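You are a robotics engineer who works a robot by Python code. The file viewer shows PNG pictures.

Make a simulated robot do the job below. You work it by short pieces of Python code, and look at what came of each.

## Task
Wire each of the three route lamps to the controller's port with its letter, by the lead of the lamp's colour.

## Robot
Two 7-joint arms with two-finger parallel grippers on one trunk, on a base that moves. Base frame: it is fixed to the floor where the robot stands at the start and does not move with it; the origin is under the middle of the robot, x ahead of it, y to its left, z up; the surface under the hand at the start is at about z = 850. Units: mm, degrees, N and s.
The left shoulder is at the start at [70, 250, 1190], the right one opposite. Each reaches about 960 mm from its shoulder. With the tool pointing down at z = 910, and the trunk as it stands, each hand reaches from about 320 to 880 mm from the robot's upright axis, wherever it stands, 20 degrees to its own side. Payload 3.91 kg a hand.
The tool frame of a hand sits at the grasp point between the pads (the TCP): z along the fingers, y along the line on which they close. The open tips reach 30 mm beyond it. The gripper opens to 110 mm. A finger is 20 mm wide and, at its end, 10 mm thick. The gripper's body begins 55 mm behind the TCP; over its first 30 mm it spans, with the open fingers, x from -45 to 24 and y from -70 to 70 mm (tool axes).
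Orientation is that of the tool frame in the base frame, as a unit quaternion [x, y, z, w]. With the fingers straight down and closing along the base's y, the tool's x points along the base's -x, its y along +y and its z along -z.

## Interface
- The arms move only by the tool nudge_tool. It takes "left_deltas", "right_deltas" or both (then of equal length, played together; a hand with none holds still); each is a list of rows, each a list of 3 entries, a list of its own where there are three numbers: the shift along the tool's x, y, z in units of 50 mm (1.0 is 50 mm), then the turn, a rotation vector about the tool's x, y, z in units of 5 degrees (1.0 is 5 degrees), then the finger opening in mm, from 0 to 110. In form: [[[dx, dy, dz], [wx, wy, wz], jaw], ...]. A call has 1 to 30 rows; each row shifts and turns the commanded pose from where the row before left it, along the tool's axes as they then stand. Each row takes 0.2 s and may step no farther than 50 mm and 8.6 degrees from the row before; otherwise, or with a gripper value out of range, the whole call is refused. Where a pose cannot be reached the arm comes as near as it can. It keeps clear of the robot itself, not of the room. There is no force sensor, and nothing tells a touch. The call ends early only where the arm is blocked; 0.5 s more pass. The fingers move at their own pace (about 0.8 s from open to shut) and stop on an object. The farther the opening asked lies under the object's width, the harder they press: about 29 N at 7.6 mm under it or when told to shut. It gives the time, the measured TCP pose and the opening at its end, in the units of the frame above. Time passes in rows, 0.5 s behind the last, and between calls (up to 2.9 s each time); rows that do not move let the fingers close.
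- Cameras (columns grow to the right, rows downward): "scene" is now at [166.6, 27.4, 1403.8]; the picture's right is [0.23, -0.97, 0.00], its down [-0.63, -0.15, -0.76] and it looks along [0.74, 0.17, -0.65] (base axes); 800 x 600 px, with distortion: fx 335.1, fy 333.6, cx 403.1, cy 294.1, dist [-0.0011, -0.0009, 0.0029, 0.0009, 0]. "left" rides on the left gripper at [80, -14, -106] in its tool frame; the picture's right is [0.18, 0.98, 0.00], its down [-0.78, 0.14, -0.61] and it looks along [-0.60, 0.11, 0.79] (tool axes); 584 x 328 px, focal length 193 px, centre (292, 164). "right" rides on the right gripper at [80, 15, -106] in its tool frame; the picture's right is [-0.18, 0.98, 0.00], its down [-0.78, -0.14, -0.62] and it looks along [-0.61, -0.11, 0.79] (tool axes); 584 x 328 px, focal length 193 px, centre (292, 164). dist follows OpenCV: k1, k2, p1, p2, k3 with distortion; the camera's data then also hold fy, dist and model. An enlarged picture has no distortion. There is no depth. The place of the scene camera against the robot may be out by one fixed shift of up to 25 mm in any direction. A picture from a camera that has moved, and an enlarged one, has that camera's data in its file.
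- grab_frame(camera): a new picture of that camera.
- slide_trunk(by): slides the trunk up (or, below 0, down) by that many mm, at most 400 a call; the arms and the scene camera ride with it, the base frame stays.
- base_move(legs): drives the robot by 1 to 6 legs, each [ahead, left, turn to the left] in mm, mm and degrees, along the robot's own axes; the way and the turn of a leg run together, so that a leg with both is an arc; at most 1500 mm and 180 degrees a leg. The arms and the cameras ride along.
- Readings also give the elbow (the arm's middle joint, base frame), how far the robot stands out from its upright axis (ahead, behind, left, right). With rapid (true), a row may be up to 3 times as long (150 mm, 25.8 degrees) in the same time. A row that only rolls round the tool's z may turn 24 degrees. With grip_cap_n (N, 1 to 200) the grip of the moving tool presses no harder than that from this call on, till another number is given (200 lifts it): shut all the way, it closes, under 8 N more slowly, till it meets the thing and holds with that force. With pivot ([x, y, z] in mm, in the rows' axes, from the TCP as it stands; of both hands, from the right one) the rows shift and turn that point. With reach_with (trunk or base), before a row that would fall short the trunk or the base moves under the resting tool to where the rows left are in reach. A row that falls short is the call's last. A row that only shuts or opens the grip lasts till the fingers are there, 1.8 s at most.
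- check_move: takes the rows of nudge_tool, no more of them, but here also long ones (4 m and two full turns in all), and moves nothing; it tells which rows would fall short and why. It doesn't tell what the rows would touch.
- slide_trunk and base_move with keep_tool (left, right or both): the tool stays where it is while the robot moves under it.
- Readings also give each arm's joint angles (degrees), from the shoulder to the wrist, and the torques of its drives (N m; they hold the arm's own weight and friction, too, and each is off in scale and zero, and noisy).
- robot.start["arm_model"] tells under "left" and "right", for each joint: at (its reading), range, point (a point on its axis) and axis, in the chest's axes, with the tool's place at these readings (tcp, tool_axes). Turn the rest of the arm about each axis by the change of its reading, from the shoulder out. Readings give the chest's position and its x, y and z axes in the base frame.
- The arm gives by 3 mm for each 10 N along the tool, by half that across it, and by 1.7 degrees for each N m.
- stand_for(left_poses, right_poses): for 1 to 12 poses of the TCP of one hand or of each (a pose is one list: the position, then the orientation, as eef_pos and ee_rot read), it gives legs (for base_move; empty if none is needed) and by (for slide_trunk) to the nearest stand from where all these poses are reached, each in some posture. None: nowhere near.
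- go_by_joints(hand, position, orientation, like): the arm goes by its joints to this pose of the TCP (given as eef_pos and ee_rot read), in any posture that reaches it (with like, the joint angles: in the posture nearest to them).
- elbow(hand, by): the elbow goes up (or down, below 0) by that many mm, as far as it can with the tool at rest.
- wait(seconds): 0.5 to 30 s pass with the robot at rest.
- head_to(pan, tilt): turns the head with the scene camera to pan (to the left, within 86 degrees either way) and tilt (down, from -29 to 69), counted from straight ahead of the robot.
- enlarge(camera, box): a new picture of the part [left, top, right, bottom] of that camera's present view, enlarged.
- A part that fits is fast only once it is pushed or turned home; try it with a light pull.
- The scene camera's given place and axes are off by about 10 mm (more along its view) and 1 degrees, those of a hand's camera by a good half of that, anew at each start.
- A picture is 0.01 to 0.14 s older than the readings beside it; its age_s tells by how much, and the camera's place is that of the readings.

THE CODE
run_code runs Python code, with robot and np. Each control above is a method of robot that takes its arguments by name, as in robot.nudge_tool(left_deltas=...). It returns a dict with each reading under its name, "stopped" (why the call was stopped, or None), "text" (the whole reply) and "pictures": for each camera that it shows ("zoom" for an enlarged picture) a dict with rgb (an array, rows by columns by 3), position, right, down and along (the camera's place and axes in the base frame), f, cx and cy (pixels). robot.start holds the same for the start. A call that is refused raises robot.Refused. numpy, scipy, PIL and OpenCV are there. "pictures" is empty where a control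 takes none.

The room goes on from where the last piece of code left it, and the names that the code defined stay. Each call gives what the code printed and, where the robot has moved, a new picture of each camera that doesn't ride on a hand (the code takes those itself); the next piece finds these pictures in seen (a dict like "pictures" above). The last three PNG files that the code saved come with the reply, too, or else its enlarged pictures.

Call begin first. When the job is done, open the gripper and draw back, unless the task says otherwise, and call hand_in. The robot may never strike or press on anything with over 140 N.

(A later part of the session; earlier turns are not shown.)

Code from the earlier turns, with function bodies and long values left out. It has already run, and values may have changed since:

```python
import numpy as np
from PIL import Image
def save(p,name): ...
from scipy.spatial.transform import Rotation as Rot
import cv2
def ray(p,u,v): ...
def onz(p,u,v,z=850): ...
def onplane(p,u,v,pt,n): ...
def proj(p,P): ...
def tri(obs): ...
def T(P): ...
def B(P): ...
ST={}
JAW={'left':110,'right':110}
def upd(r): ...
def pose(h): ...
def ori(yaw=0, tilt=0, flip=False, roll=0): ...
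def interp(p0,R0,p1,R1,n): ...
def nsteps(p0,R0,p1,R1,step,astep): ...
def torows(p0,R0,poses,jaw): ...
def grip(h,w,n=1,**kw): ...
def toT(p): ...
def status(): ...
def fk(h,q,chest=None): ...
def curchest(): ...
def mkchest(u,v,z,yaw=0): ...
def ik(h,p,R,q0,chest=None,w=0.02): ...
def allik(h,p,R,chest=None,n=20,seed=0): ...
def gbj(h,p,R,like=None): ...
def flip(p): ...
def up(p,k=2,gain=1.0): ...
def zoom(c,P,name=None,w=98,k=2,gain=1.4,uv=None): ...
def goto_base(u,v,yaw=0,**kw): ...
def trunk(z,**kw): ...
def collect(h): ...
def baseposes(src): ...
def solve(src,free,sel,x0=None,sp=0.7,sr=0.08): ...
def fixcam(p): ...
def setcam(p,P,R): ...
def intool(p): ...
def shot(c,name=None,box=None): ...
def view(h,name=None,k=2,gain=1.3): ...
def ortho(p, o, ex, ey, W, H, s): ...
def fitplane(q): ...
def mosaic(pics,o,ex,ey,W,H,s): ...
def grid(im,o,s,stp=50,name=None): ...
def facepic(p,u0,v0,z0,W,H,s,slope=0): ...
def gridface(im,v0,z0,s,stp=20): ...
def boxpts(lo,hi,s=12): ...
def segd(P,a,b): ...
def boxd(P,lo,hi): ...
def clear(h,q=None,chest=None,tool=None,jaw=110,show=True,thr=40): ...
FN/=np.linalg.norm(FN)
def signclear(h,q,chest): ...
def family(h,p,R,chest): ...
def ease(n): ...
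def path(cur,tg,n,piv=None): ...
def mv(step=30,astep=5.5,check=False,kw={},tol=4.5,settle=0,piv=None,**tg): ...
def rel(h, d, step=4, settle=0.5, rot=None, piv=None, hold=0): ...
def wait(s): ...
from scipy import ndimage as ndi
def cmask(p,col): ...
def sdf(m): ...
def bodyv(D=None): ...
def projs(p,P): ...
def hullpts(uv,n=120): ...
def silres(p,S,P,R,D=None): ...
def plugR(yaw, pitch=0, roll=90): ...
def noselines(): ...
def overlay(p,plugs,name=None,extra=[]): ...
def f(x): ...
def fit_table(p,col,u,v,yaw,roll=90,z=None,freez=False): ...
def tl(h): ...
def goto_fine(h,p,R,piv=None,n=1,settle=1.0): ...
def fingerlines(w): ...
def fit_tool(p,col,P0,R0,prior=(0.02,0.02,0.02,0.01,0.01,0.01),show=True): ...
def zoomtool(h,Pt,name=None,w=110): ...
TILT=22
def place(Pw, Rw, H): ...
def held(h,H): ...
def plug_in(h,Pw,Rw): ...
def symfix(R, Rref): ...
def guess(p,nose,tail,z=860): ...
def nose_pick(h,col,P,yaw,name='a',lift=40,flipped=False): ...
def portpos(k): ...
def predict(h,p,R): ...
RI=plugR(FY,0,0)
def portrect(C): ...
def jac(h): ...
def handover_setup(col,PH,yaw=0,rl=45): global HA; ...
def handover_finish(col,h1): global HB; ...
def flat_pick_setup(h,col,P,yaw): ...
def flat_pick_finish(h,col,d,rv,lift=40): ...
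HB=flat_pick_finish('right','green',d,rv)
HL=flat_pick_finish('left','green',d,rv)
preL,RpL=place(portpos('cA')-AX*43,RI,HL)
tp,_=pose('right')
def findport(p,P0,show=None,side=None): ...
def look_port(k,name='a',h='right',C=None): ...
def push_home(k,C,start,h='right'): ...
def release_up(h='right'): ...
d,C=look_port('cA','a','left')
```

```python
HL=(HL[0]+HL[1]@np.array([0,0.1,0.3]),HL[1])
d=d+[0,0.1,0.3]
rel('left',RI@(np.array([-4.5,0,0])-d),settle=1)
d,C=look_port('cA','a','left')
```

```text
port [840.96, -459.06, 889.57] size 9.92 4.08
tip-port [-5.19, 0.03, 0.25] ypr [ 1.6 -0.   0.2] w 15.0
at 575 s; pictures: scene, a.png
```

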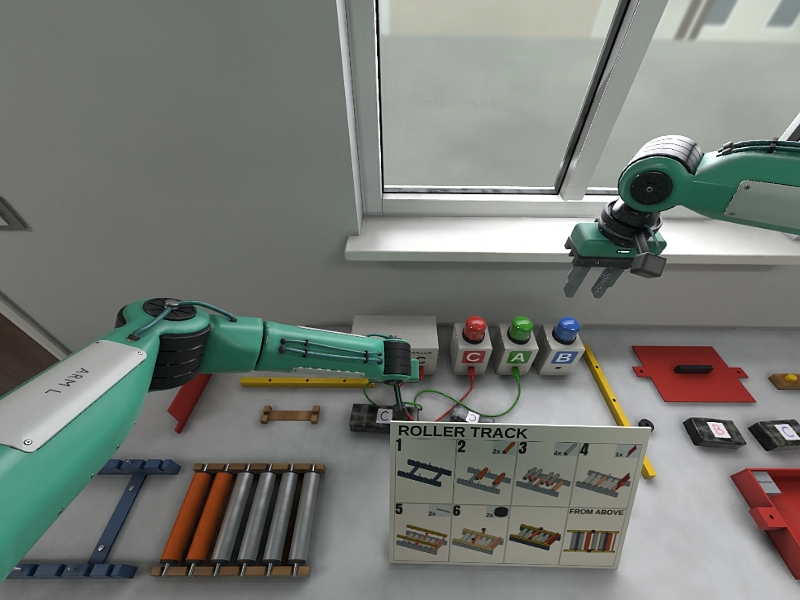

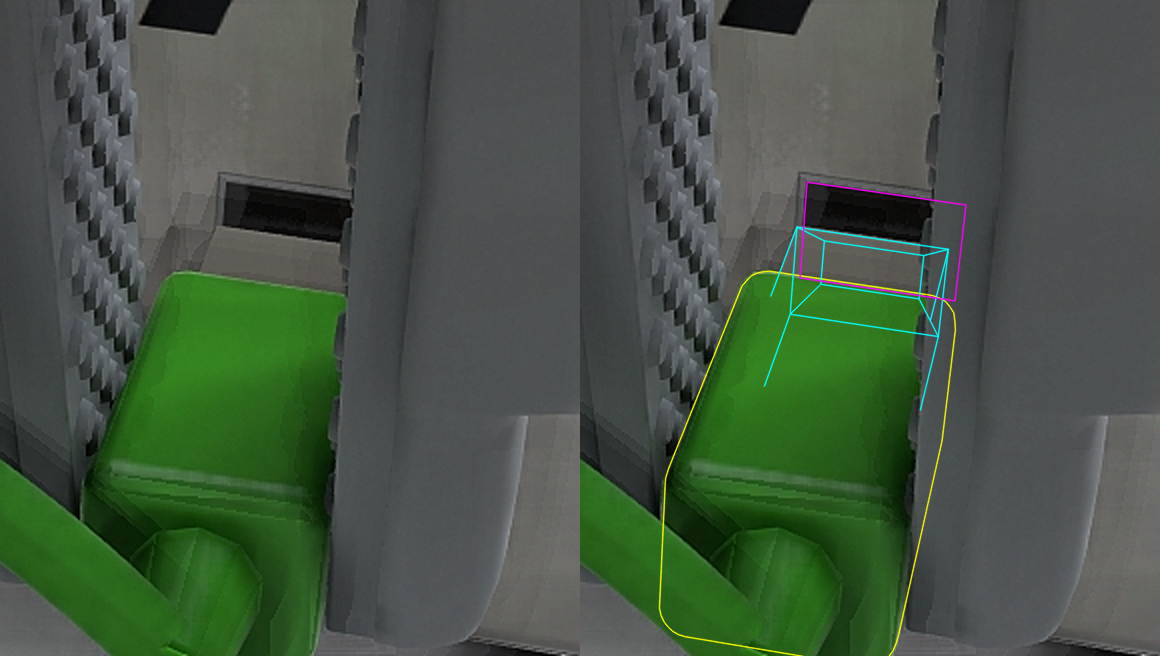

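```python
rel('left',RI@np.array([3,0,-0.2]),settle=0.5)
rel('left',RI@np.array([7.2,0,0]),step=1.5,settle=0.7)
d,_=look_port('cA','a','left',C=C); print(ST['left_joint torques'])
```

```text
tip-port [5.43, -0.13, -1.65] ypr [1.5 0.1 0.2] w 15.0
[27.32, -1.42, 9.63, 0.94, -0.74, 0.08, 0.02]
at 578 s; pictures: scene, a.png
```

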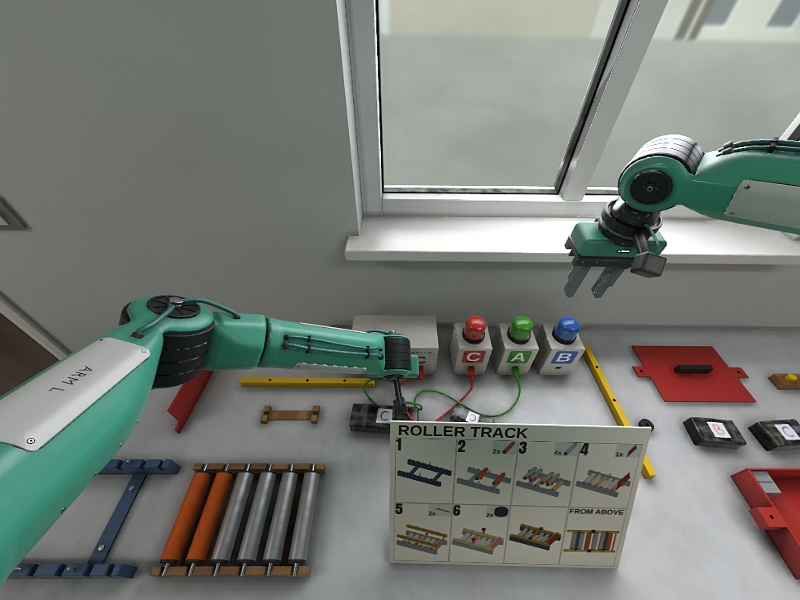

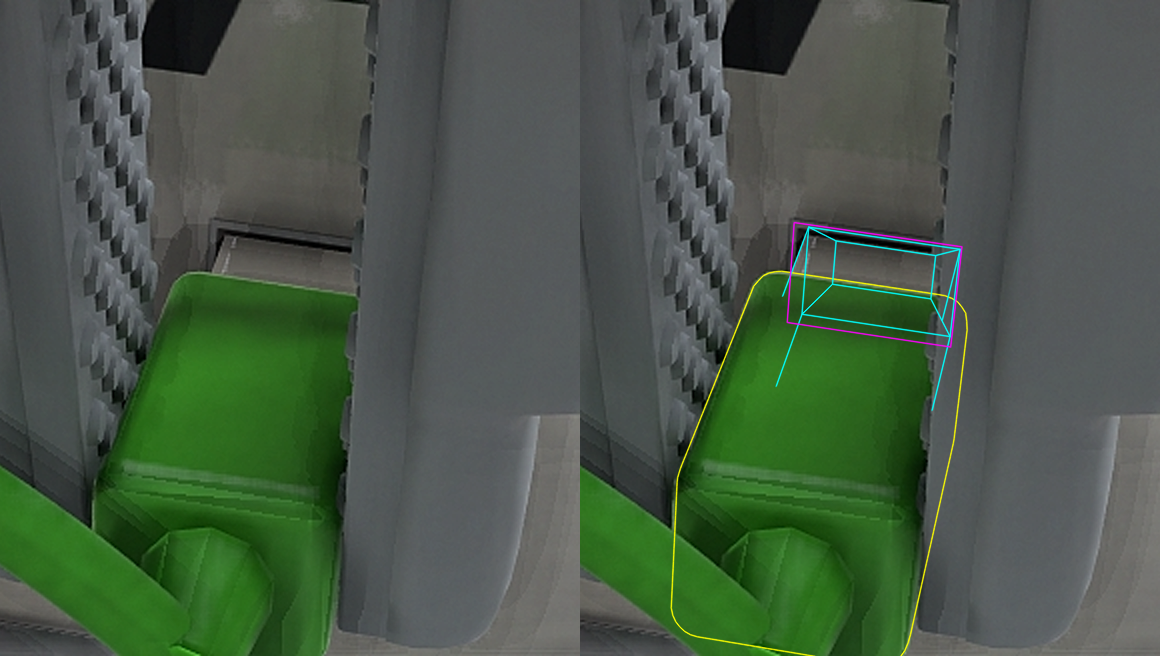

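```python
push_home('cA',C,5.3,'left')
```

```text
tip-port [10.39, -0.68, -0.59] ypr [1.4 0.2 0.2] w 15.0
 cmd 10.3 [28.66, -0.75, 10.1, -0.2, -1.27, 0.18, 0.04]
tip-port [11.73, -0.24, -0.3] ypr [1.3 0.5 0.2] w 15.0
 cmd 14.3 [31.37, 1.13, 10.76, -2.67, -2.04, 0.07, 0.05]
tip-port [13.81, -0.5, 0.34] ypr [1.5 0.4 0.2] w 15.0
 cmd 17.3 [30.86, 0.0, 10.82, -1.52, -1.85, 0.34, 0.05]
tip-port [15.58, -0.76, 0.23] ypr [1.4 0.6 0.2] w 15.0
 cmd 20.3 [32.63, 1.03, 11.28, -3.42, -2.42, 0.4, 0.02]
tip-port [15.69, -1.04, -0.24] ypr [1.4 0.9 0.2] w 15.0
 cmd 22.8 [35.46, 1.38, 12.33, -5.52, -3.24, 0.69, -0.04]
tip-port [15.32, -1.14, -0.33] ypr [ 1.4 -0.2  0.1] w 15.0
 pull [23.26, -3.0, 8.07, 3.78, 0.33, 0.0, 0.08]
at 590 s; pictures: scene, a.png, b.png
```

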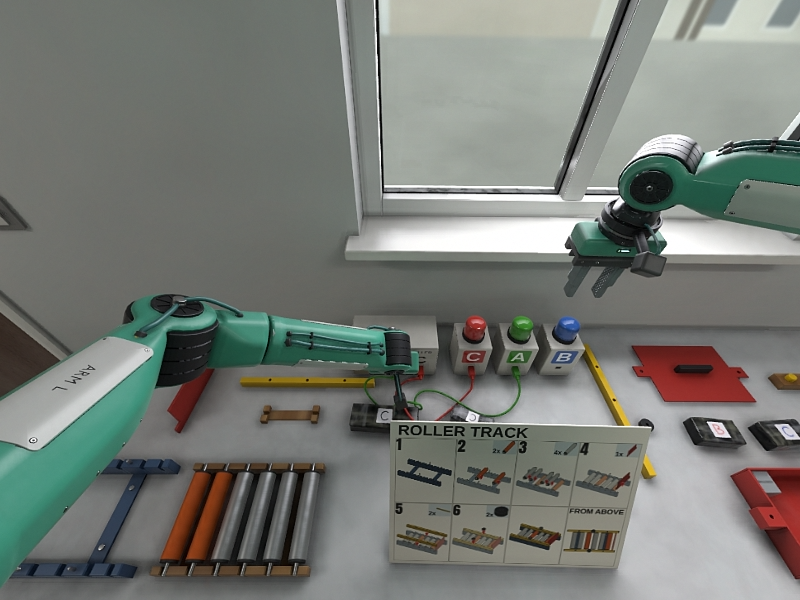

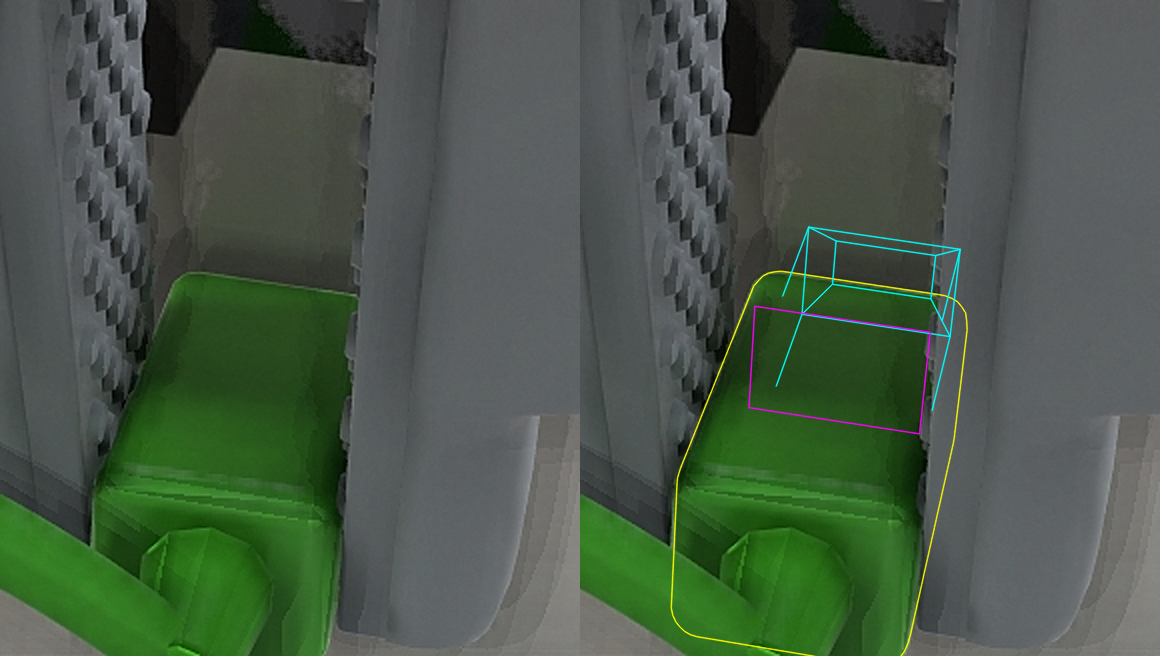

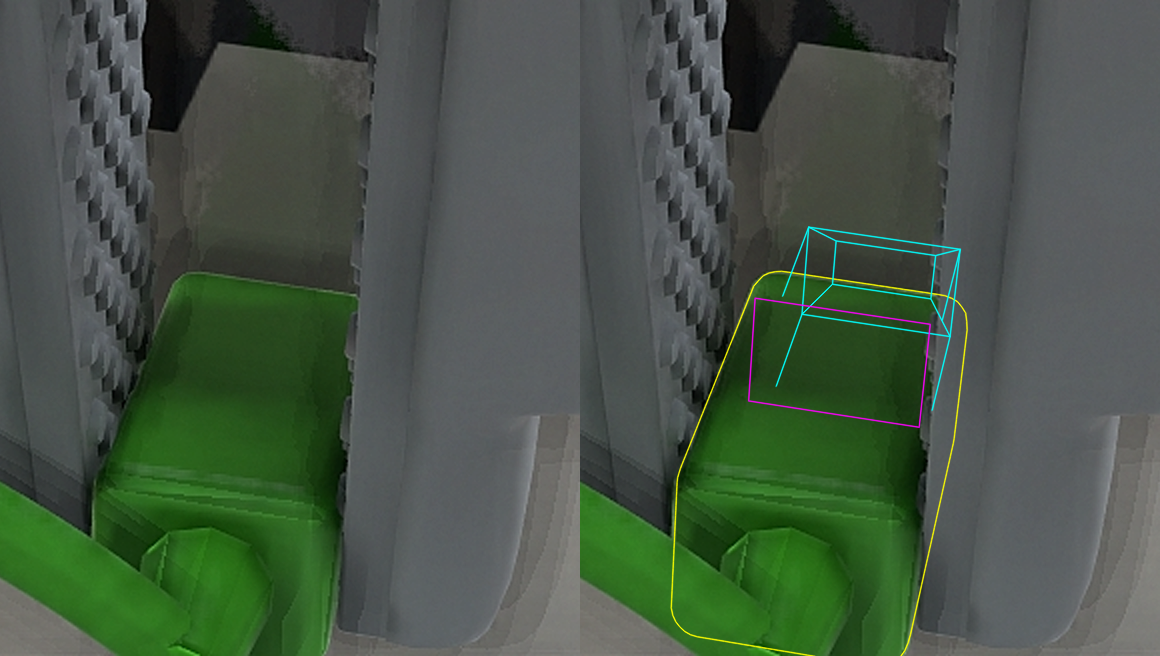

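```python
release_up('left'); view('left','a')
tp,_=pose('left'); mv(left=([tp[0]-10,tp[1]+60,1130],ori(0,5)),step=20,settle=1); clear('left',jaw=36)
Vl=view('left','b')
```

```text
left clear {'ctrl-fing': 22}
left clear {}
at 598 s; pictures: scene, a.png, b.png
```

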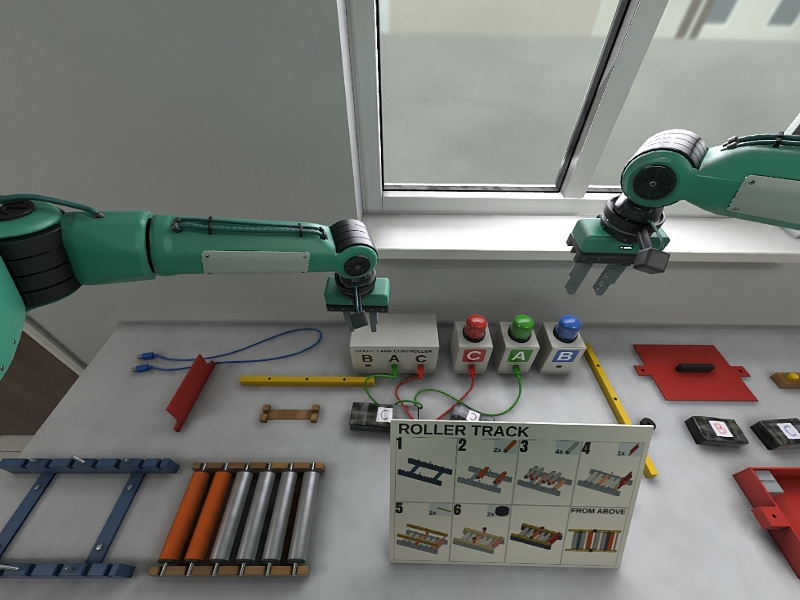

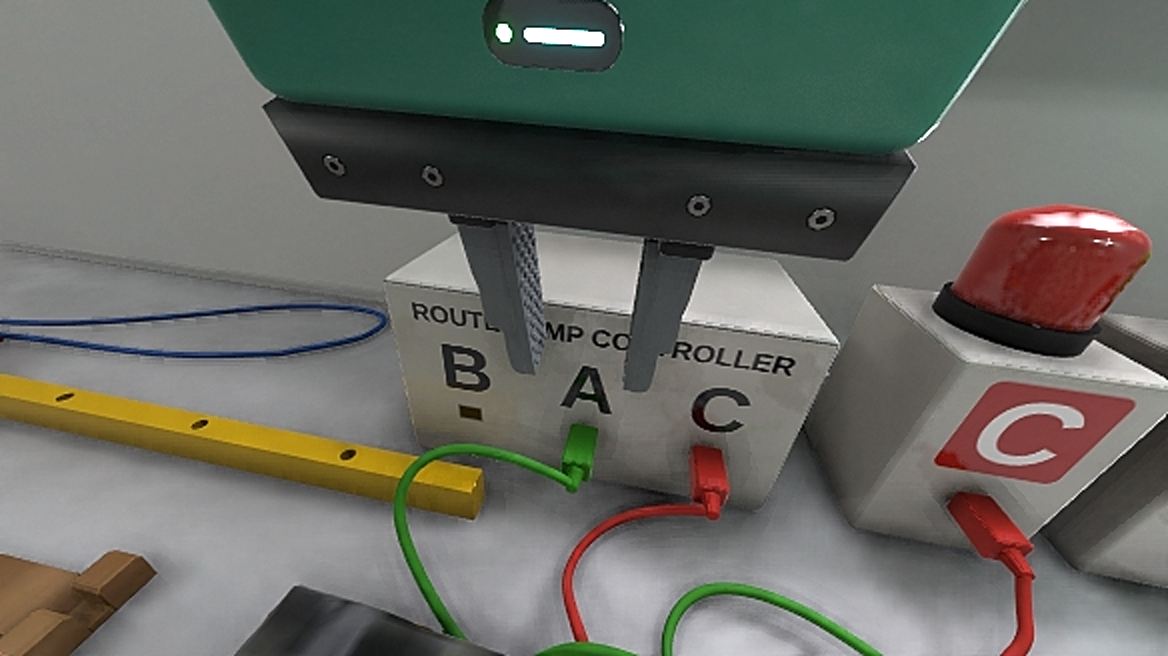

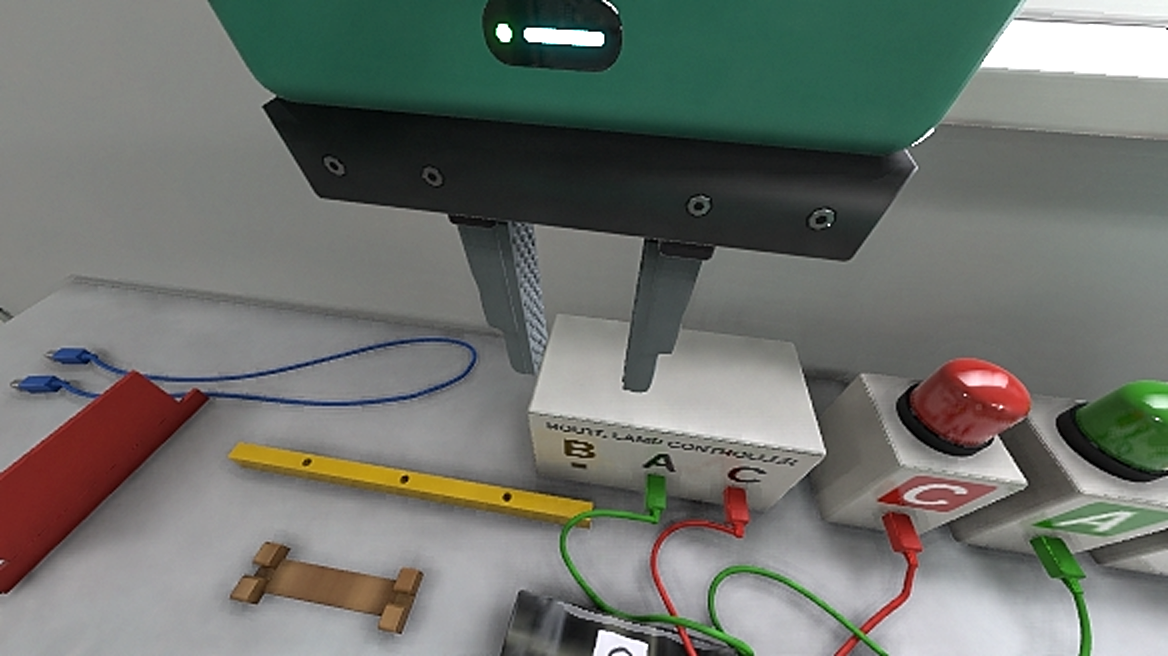

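```python
mv(left=([830,-420,1060],ori(0,-8)),step=15,settle=1); clear('left',jaw=36)
Va=view('left','a')
mv(left=([790,-330,1020],ori(-30,0)),step=15,settle=1); clear('left',jaw=36)
Vb=view('left','b')
```

```text
left clear {}
left clear {}
at 603 s; pictures: scene, a.png, b.png
```

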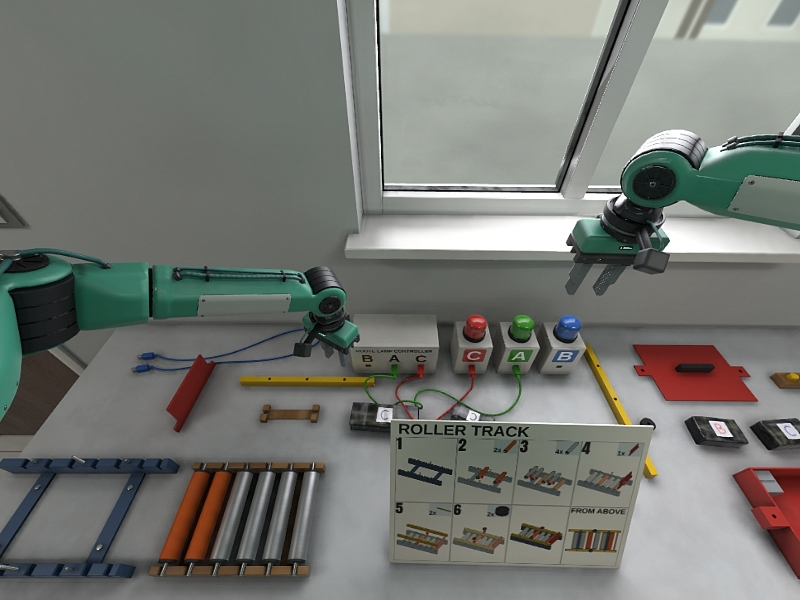

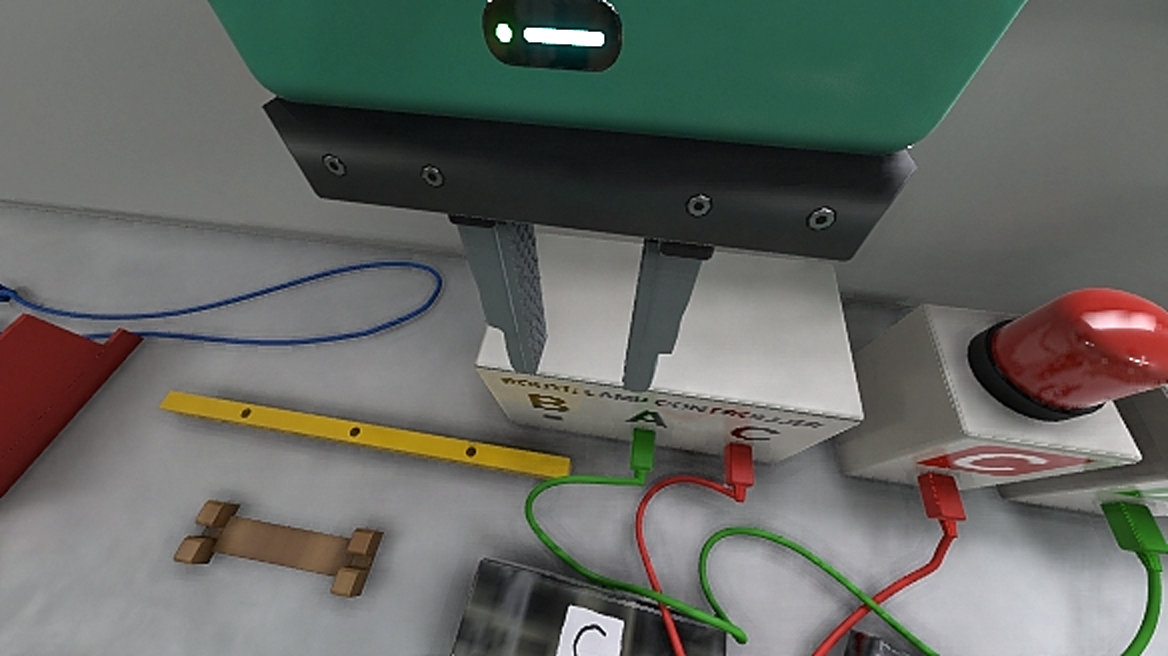

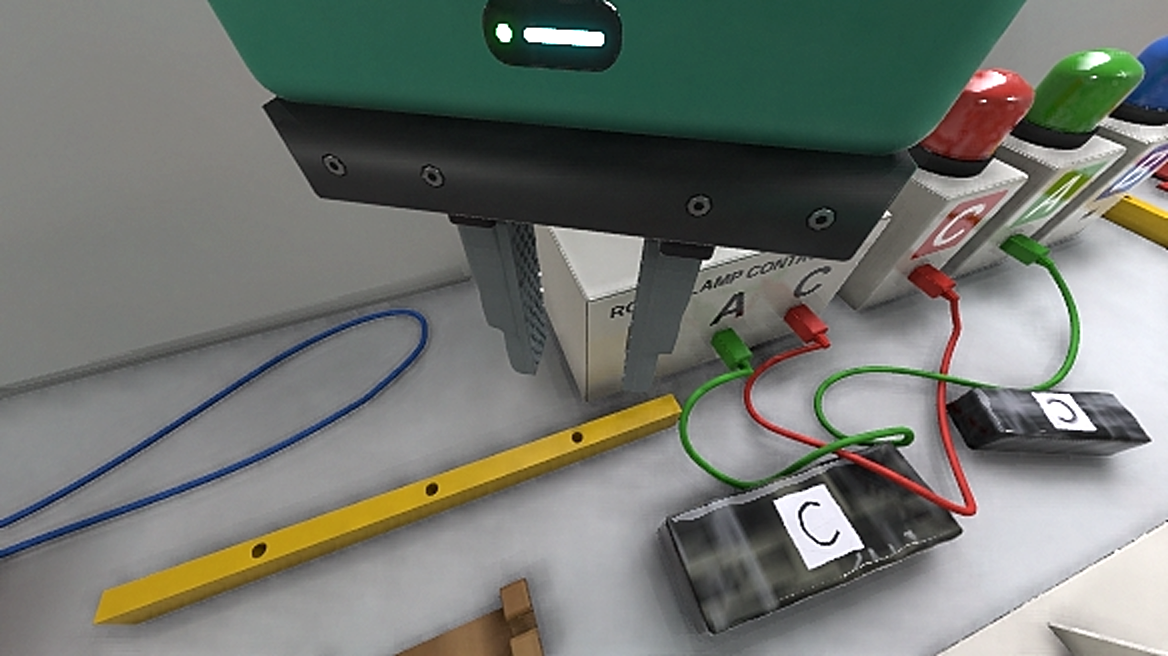

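```python
def curve3d(p,uvs,others,col,zs=np.arange(850,930,0.5)):
    DS=[ndi.gaussian_filter(sdf(cmask(o,col)),1) for o in others]; out=[]
    for u,v in uvs:
        P=np.array([onz(p,u,v,z) for z in zs]); e=0
        for o,D in zip(others,DS):
            uv=projs(o,P); e=e+ndi.map_coordinates(D,[uv[:,1],uv[:,0]],order=1,mode='nearest')
        k=np.argmin(e); out.append(P[k]); print((u,v),P[k],round(float(e[k]),1))
    return np.array(out)
GC=curve3d(Va,[(620,481),(590,480),(560,481),(540,488),(529,505),(534,527),(550,546),(575,566),(600,580)],[Vb,Vl],'green')
```

```text
(620, 481) [ 799.7 -446.3  910.5] -9.7
(590, 480) [ 794.2 -427.8  929.5] -7.0
(560, 481) [ 790.9 -409.8  925.5] -5.8
(540, 488) [ 785.9 -397.   914.5] -5.3
(529, 505) [ 775.8 -390.7  903. ] -4.8
(534, 527) [ 764.2 -395.5  892. ] -4.1
(550, 546) [ 755.3 -406.9  878. ] -3.7
(575, 566) [ 746.4 -425.1  860.5] -6.0
(600, 580) [ 741.9 -443.3  867. ] -0.8
at 603 s; pictures: none, as the robot has not moved
```

```python
mv(left=([760,-250,1200],ori(0,5)),right=([760,-700,1280],ori(0,5)),step=25)
goto_base(150,0); trunk(1330); wait(0.5)
JAW['left']=26
mv(left=([800,230,1040],ori(60,0)))
mv(left=([830,235,945],ori(103,0)),step=15,settle=1); status(); clear('left',jaw=26)
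z=zoom('left',[850,215,857],None,w=130)
P,Rp,yaw=fit_table(z,'blue',834,212,103); P1,Rp1,yaw1=fit_table(z,'blue',873,220,103); overlay(z,[(P,Rp),(P1,Rp1)],'a'); view('left','b');
```

```text
left [830.2 236.2 944.4] z [0.0, 0.0, -1.0] x [0.22, -0.97, 0.0] w 25.7 elbow [ 546.8  452.4 1260. ] q [78.2, 34.9, -100.1, 74.7, 84.7, -71.0, 144.4]
right [ 726.1 -229.  1154.7] z [0.09, 0.0, -1.0] x [-1.0, -0.0, -0.09] w 35.8 elbow [ 504.1 -537.3 1401.2] q [105.5, 46.2, -107.4, 108.1, 93.9, -78.3, 60.7]
base [147.7 -14. ] 0.4 chest [ 156.2  -12.8 1330.5] t 617.7
left clear {}
fit [834.91, 213.9, 857.28, 104.01] res 0.113
fit [874.11, 221.55, 857.24, 99.88] res 0.092
at 618 s; pictures: scene, a.png, b.png
```

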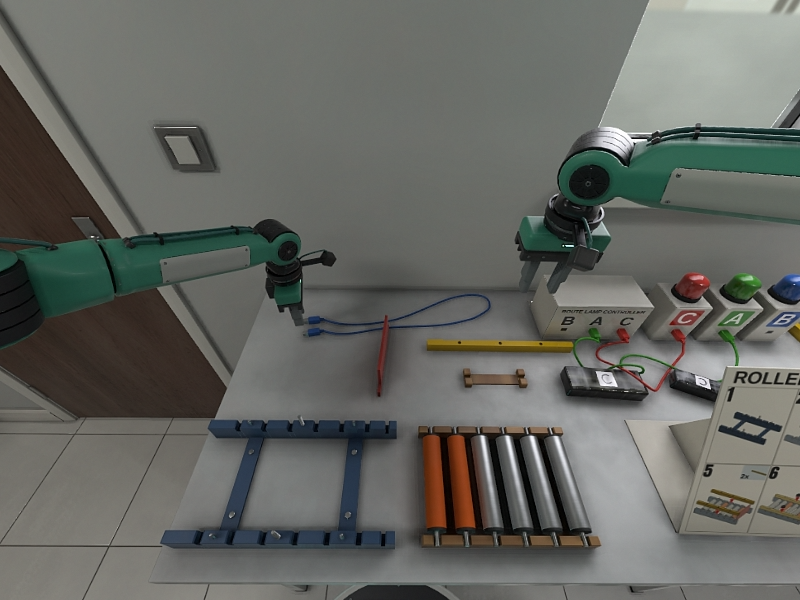

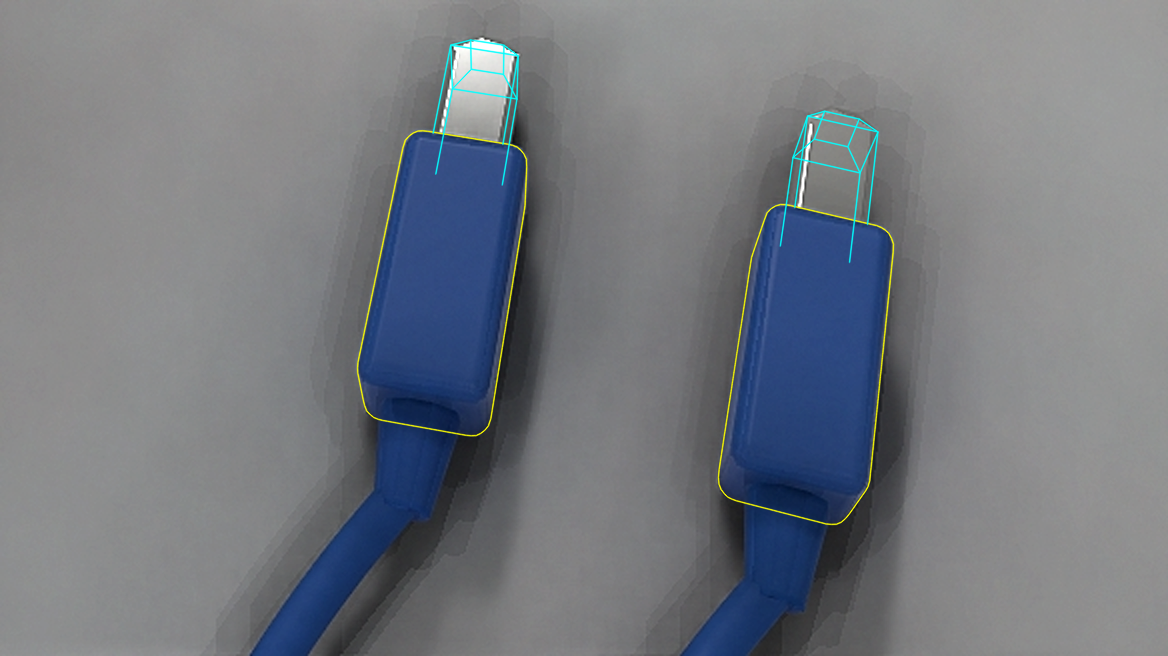

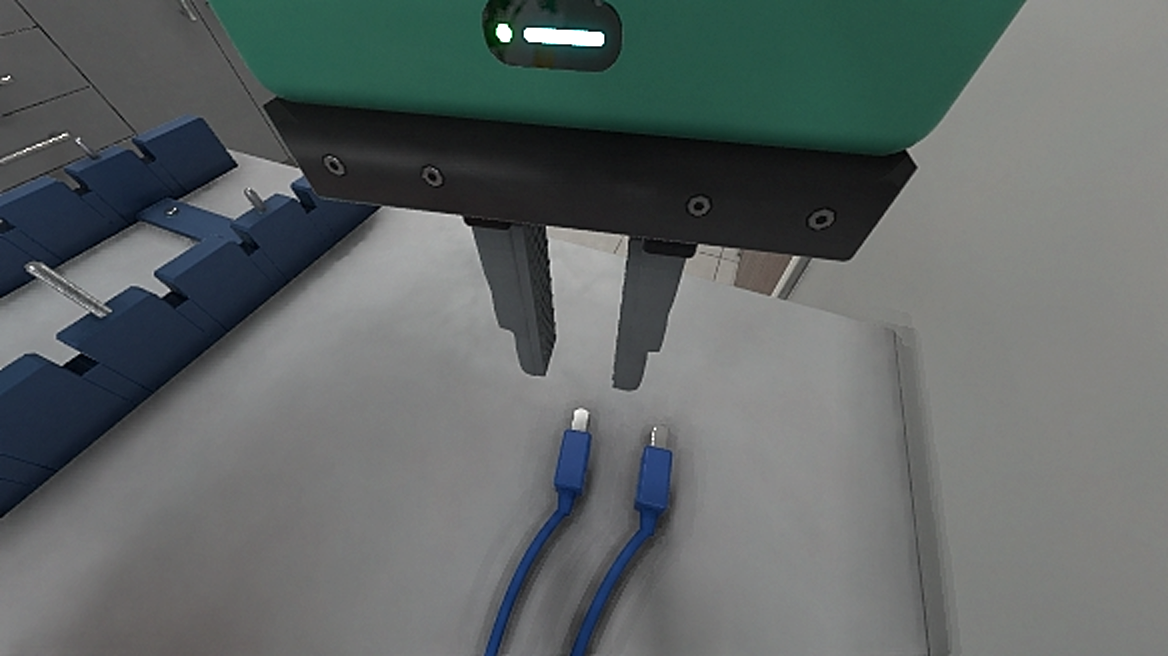

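```python
HA=nose_pick('left','blue',P,yaw,lift=22)
mv(left=([885,225,945],ori(98,0)),step=8)
mv(left=([900,170,1050],ori(80,0)),step=10,settle=0.5); zoom('scene',[880,50,900],'b',w=260,k=1,gain=1.3); clear('left',jaw=8); status()
```

```text
at [828.9 239.4 889.8] err [0.3 0.3 1.8] [-0.16, -0.14, 0.21]
fit [835.11, 213.78, 858.21, 103.87] res 0.048
plug in tool [26.3  0.4 31.7]
width 6.7
in tool [24.73, 0.02, 24.4] drot [-1.8, -0.9, -0.6] res 0.1
left clear {'wall-body': 24}
left [ 901.6  170.1 1051.3] z [-0.0, -0.0, -1.0] x [-0.17, -0.99, 0.0] w 6.7 elbow [ 595.5  374.  1304.3] q [86.1, 22.7, -97.3, 60.3, 91.3, -80.5, 117.5]
right [ 728.  -230.  1155.9] z [0.09, 0.0, -1.0] x [-1.0, -0.0, -0.09] w 35.8 elbow [ 505.3 -535.4 1404.4] q [105.4, 46.2, -107.5, 108.2, 93.8, -78.2, 60.8]
base [147.7 -14. ] 0.4 chest [ 157.1  -12.4 1332.8] t 632.0
at 632 s; pictures: scene, a.png, b.png
```

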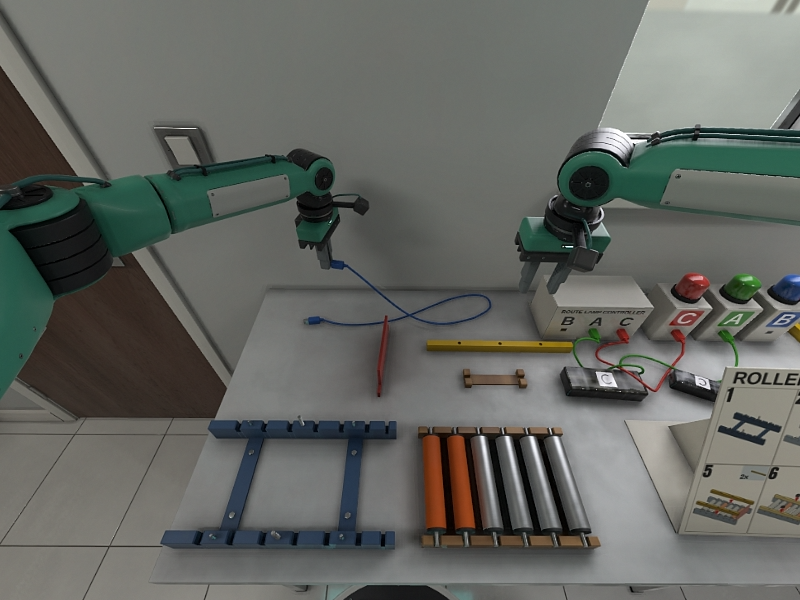

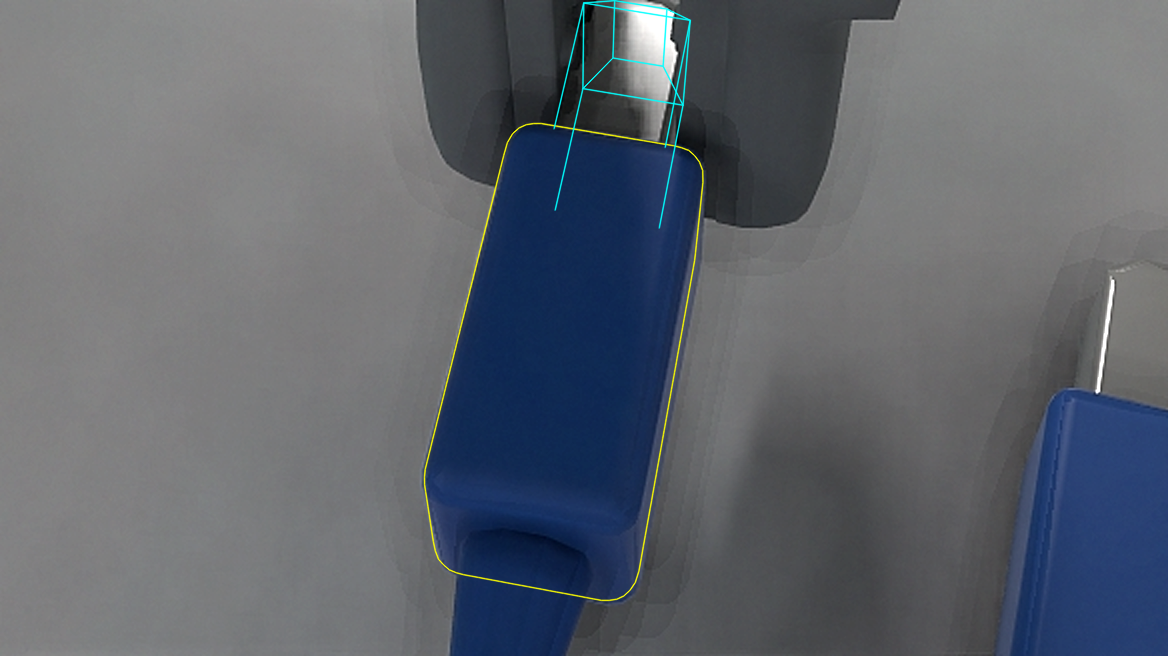

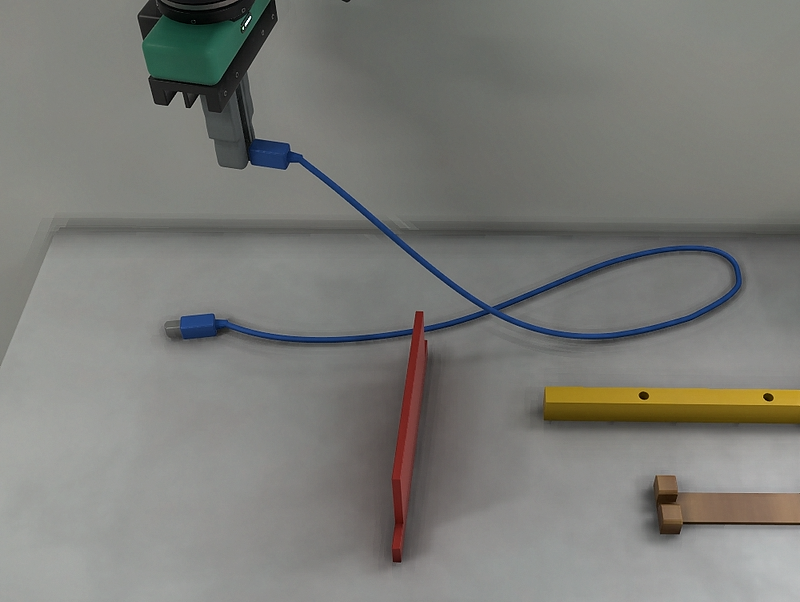

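```python
mv(left=([895,60,1140],ori(55,0)),right=([740,-380,1230],ori(0,15)),step=12)
mv(left=([880,-70,1190],ori(10,0)),step=12,settle=0.5)
h1=handover_setup('blue',[850,-115,1170]); status()
```

```text
left {}
right {} {}
in tool [24.73, 0.02, 24.4] drot [-0.0, 0.0, -0.0] res 0.204
at [ 831.9 -139.8 1192.2] err [ 0.6  0.5 -0.7] [-0.12, 0.21, -0.26]
[-3.4 -0.1 38.5]
in tool [-2.66, 1.59, 38.54] drot [0.6, -0.5, -0.6] res 0.102
left [ 873.7  -97.9 1186.3] z [-0.0, -0.71, -0.71] x [-1.0, 0.01, -0.0] w 6.7 elbow [ 609.5  297.8 1265.7] q [80.7, 11.2, -72.3, 62.4, 105.3, -66.1, 43.7]
right [ 831.3 -139.4 1191.1] z [0.37, 0.68, -0.63] x [-0.93, 0.26, -0.26] w 35.8 elbow [ 508.6 -543.  1346.5] q [94.8, 47.4, -97.9, 98.5, 106.0, -35.8, 52.6]
base [147.7 -14. ] 0.4 chest [ 156.5  -13.5 1324.6] t 649.3
at 649 s; pictures: scene, a.png, b.png
```

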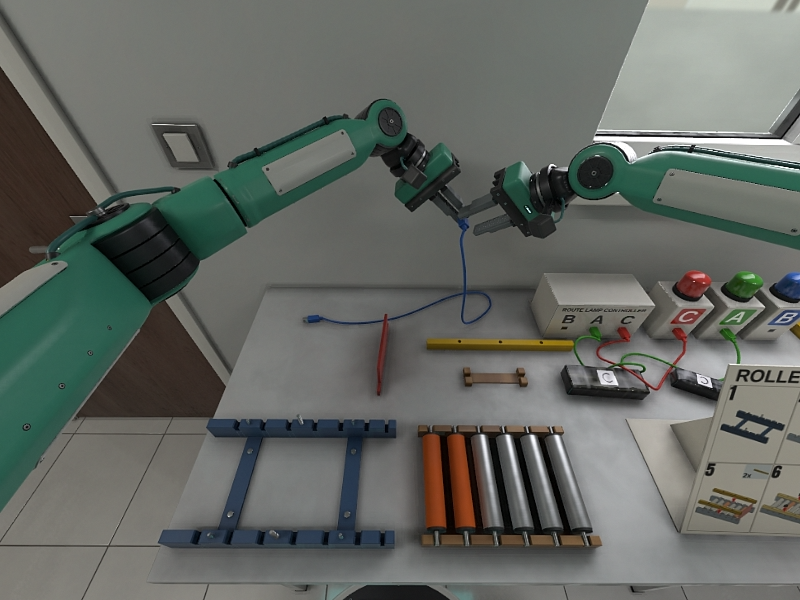

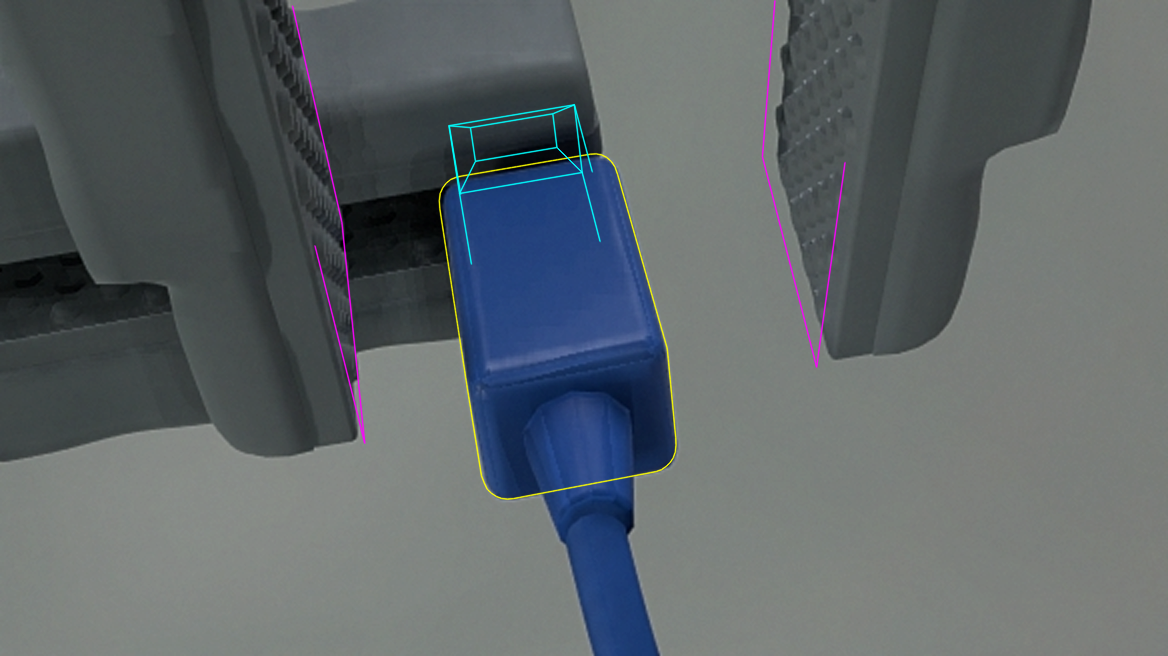

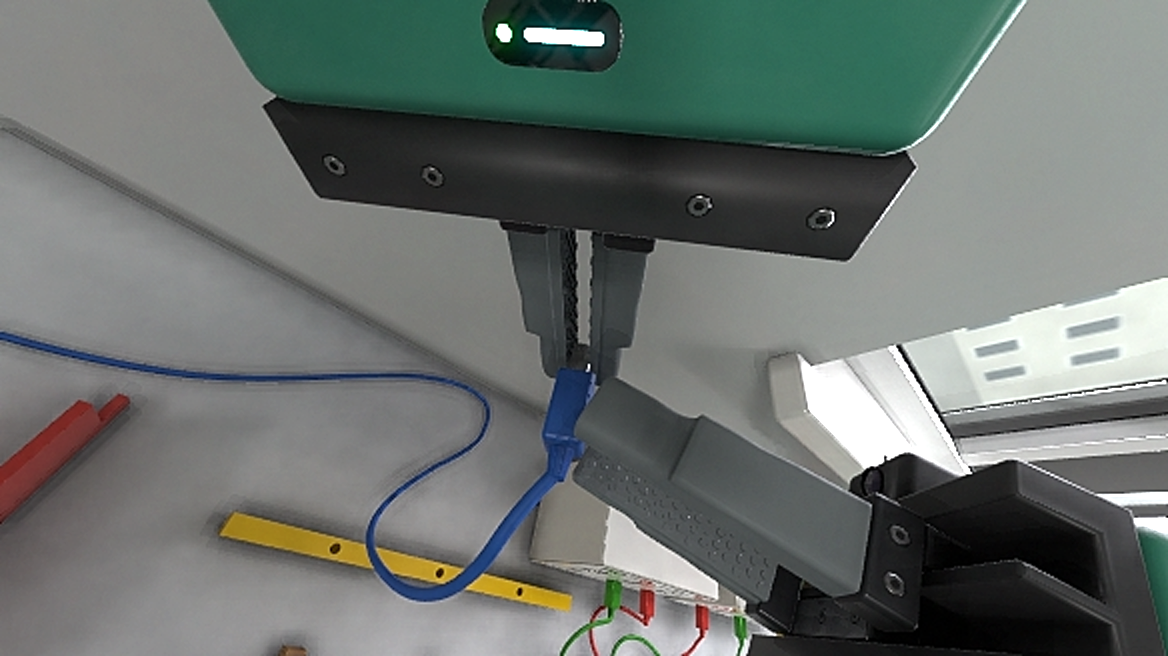

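```python
handover_finish('blue',h1); print(HB[0])
mv(left=([850,120,1180],ori(20,0)),step=25)
mv(right=([820,-200,1200],ori(0,TILT)),step=15)
JAW['left']=26
mv(left=([860,235,1040],ori(80,0)),step=25)
mv(left=([868,245,945],ori(100,0)),step=15,settle=1); status(); clear('left',jaw=26)
z=zoom('left',P1,None,w=110)
P,Rp,yaw=fit_table(z,'blue',P1[0],P1[1],yaw1); overlay(z,[(P,Rp)],'c');
```

```text
in tool [-3.94, -0.07, 23.84] drot [0.8, -0.8, -0.3] res 0.075
right width 15.1
in tool [-3.54, -0.66, 23.75] drot [0.1, 0.1, 0.6] res 0.28
[-3.7 -0.3 23.8]
left [869.8 244.2 945.9] z [0.0, 0.0, -1.0] x [0.18, -0.98, -0.0] w 26.2 elbow [ 559.6  430.  1244.2] q [76.7, 31.2, -95.6, 64.8, 84.5, -73.7, 135.0]
right [ 819.1 -201.2 1199.1] z [0.37, 0.0, -0.93] x [-0.93, -0.0, -0.37] w 15.0 elbow [ 526.9 -489.4 1458.4] q [114.5, 37.6, -115.9, 99.6, 87.7, -65.7, 62.3]
base [147.7 -14. ] 0.4 chest [ 156.1  -12.2 1326.5] t 667.1
left clear {}
fit [873.73, 221.69, 857.3, 99.54] res 0.126
at 667 s; pictures: scene, a.png, b.png, c.png
```

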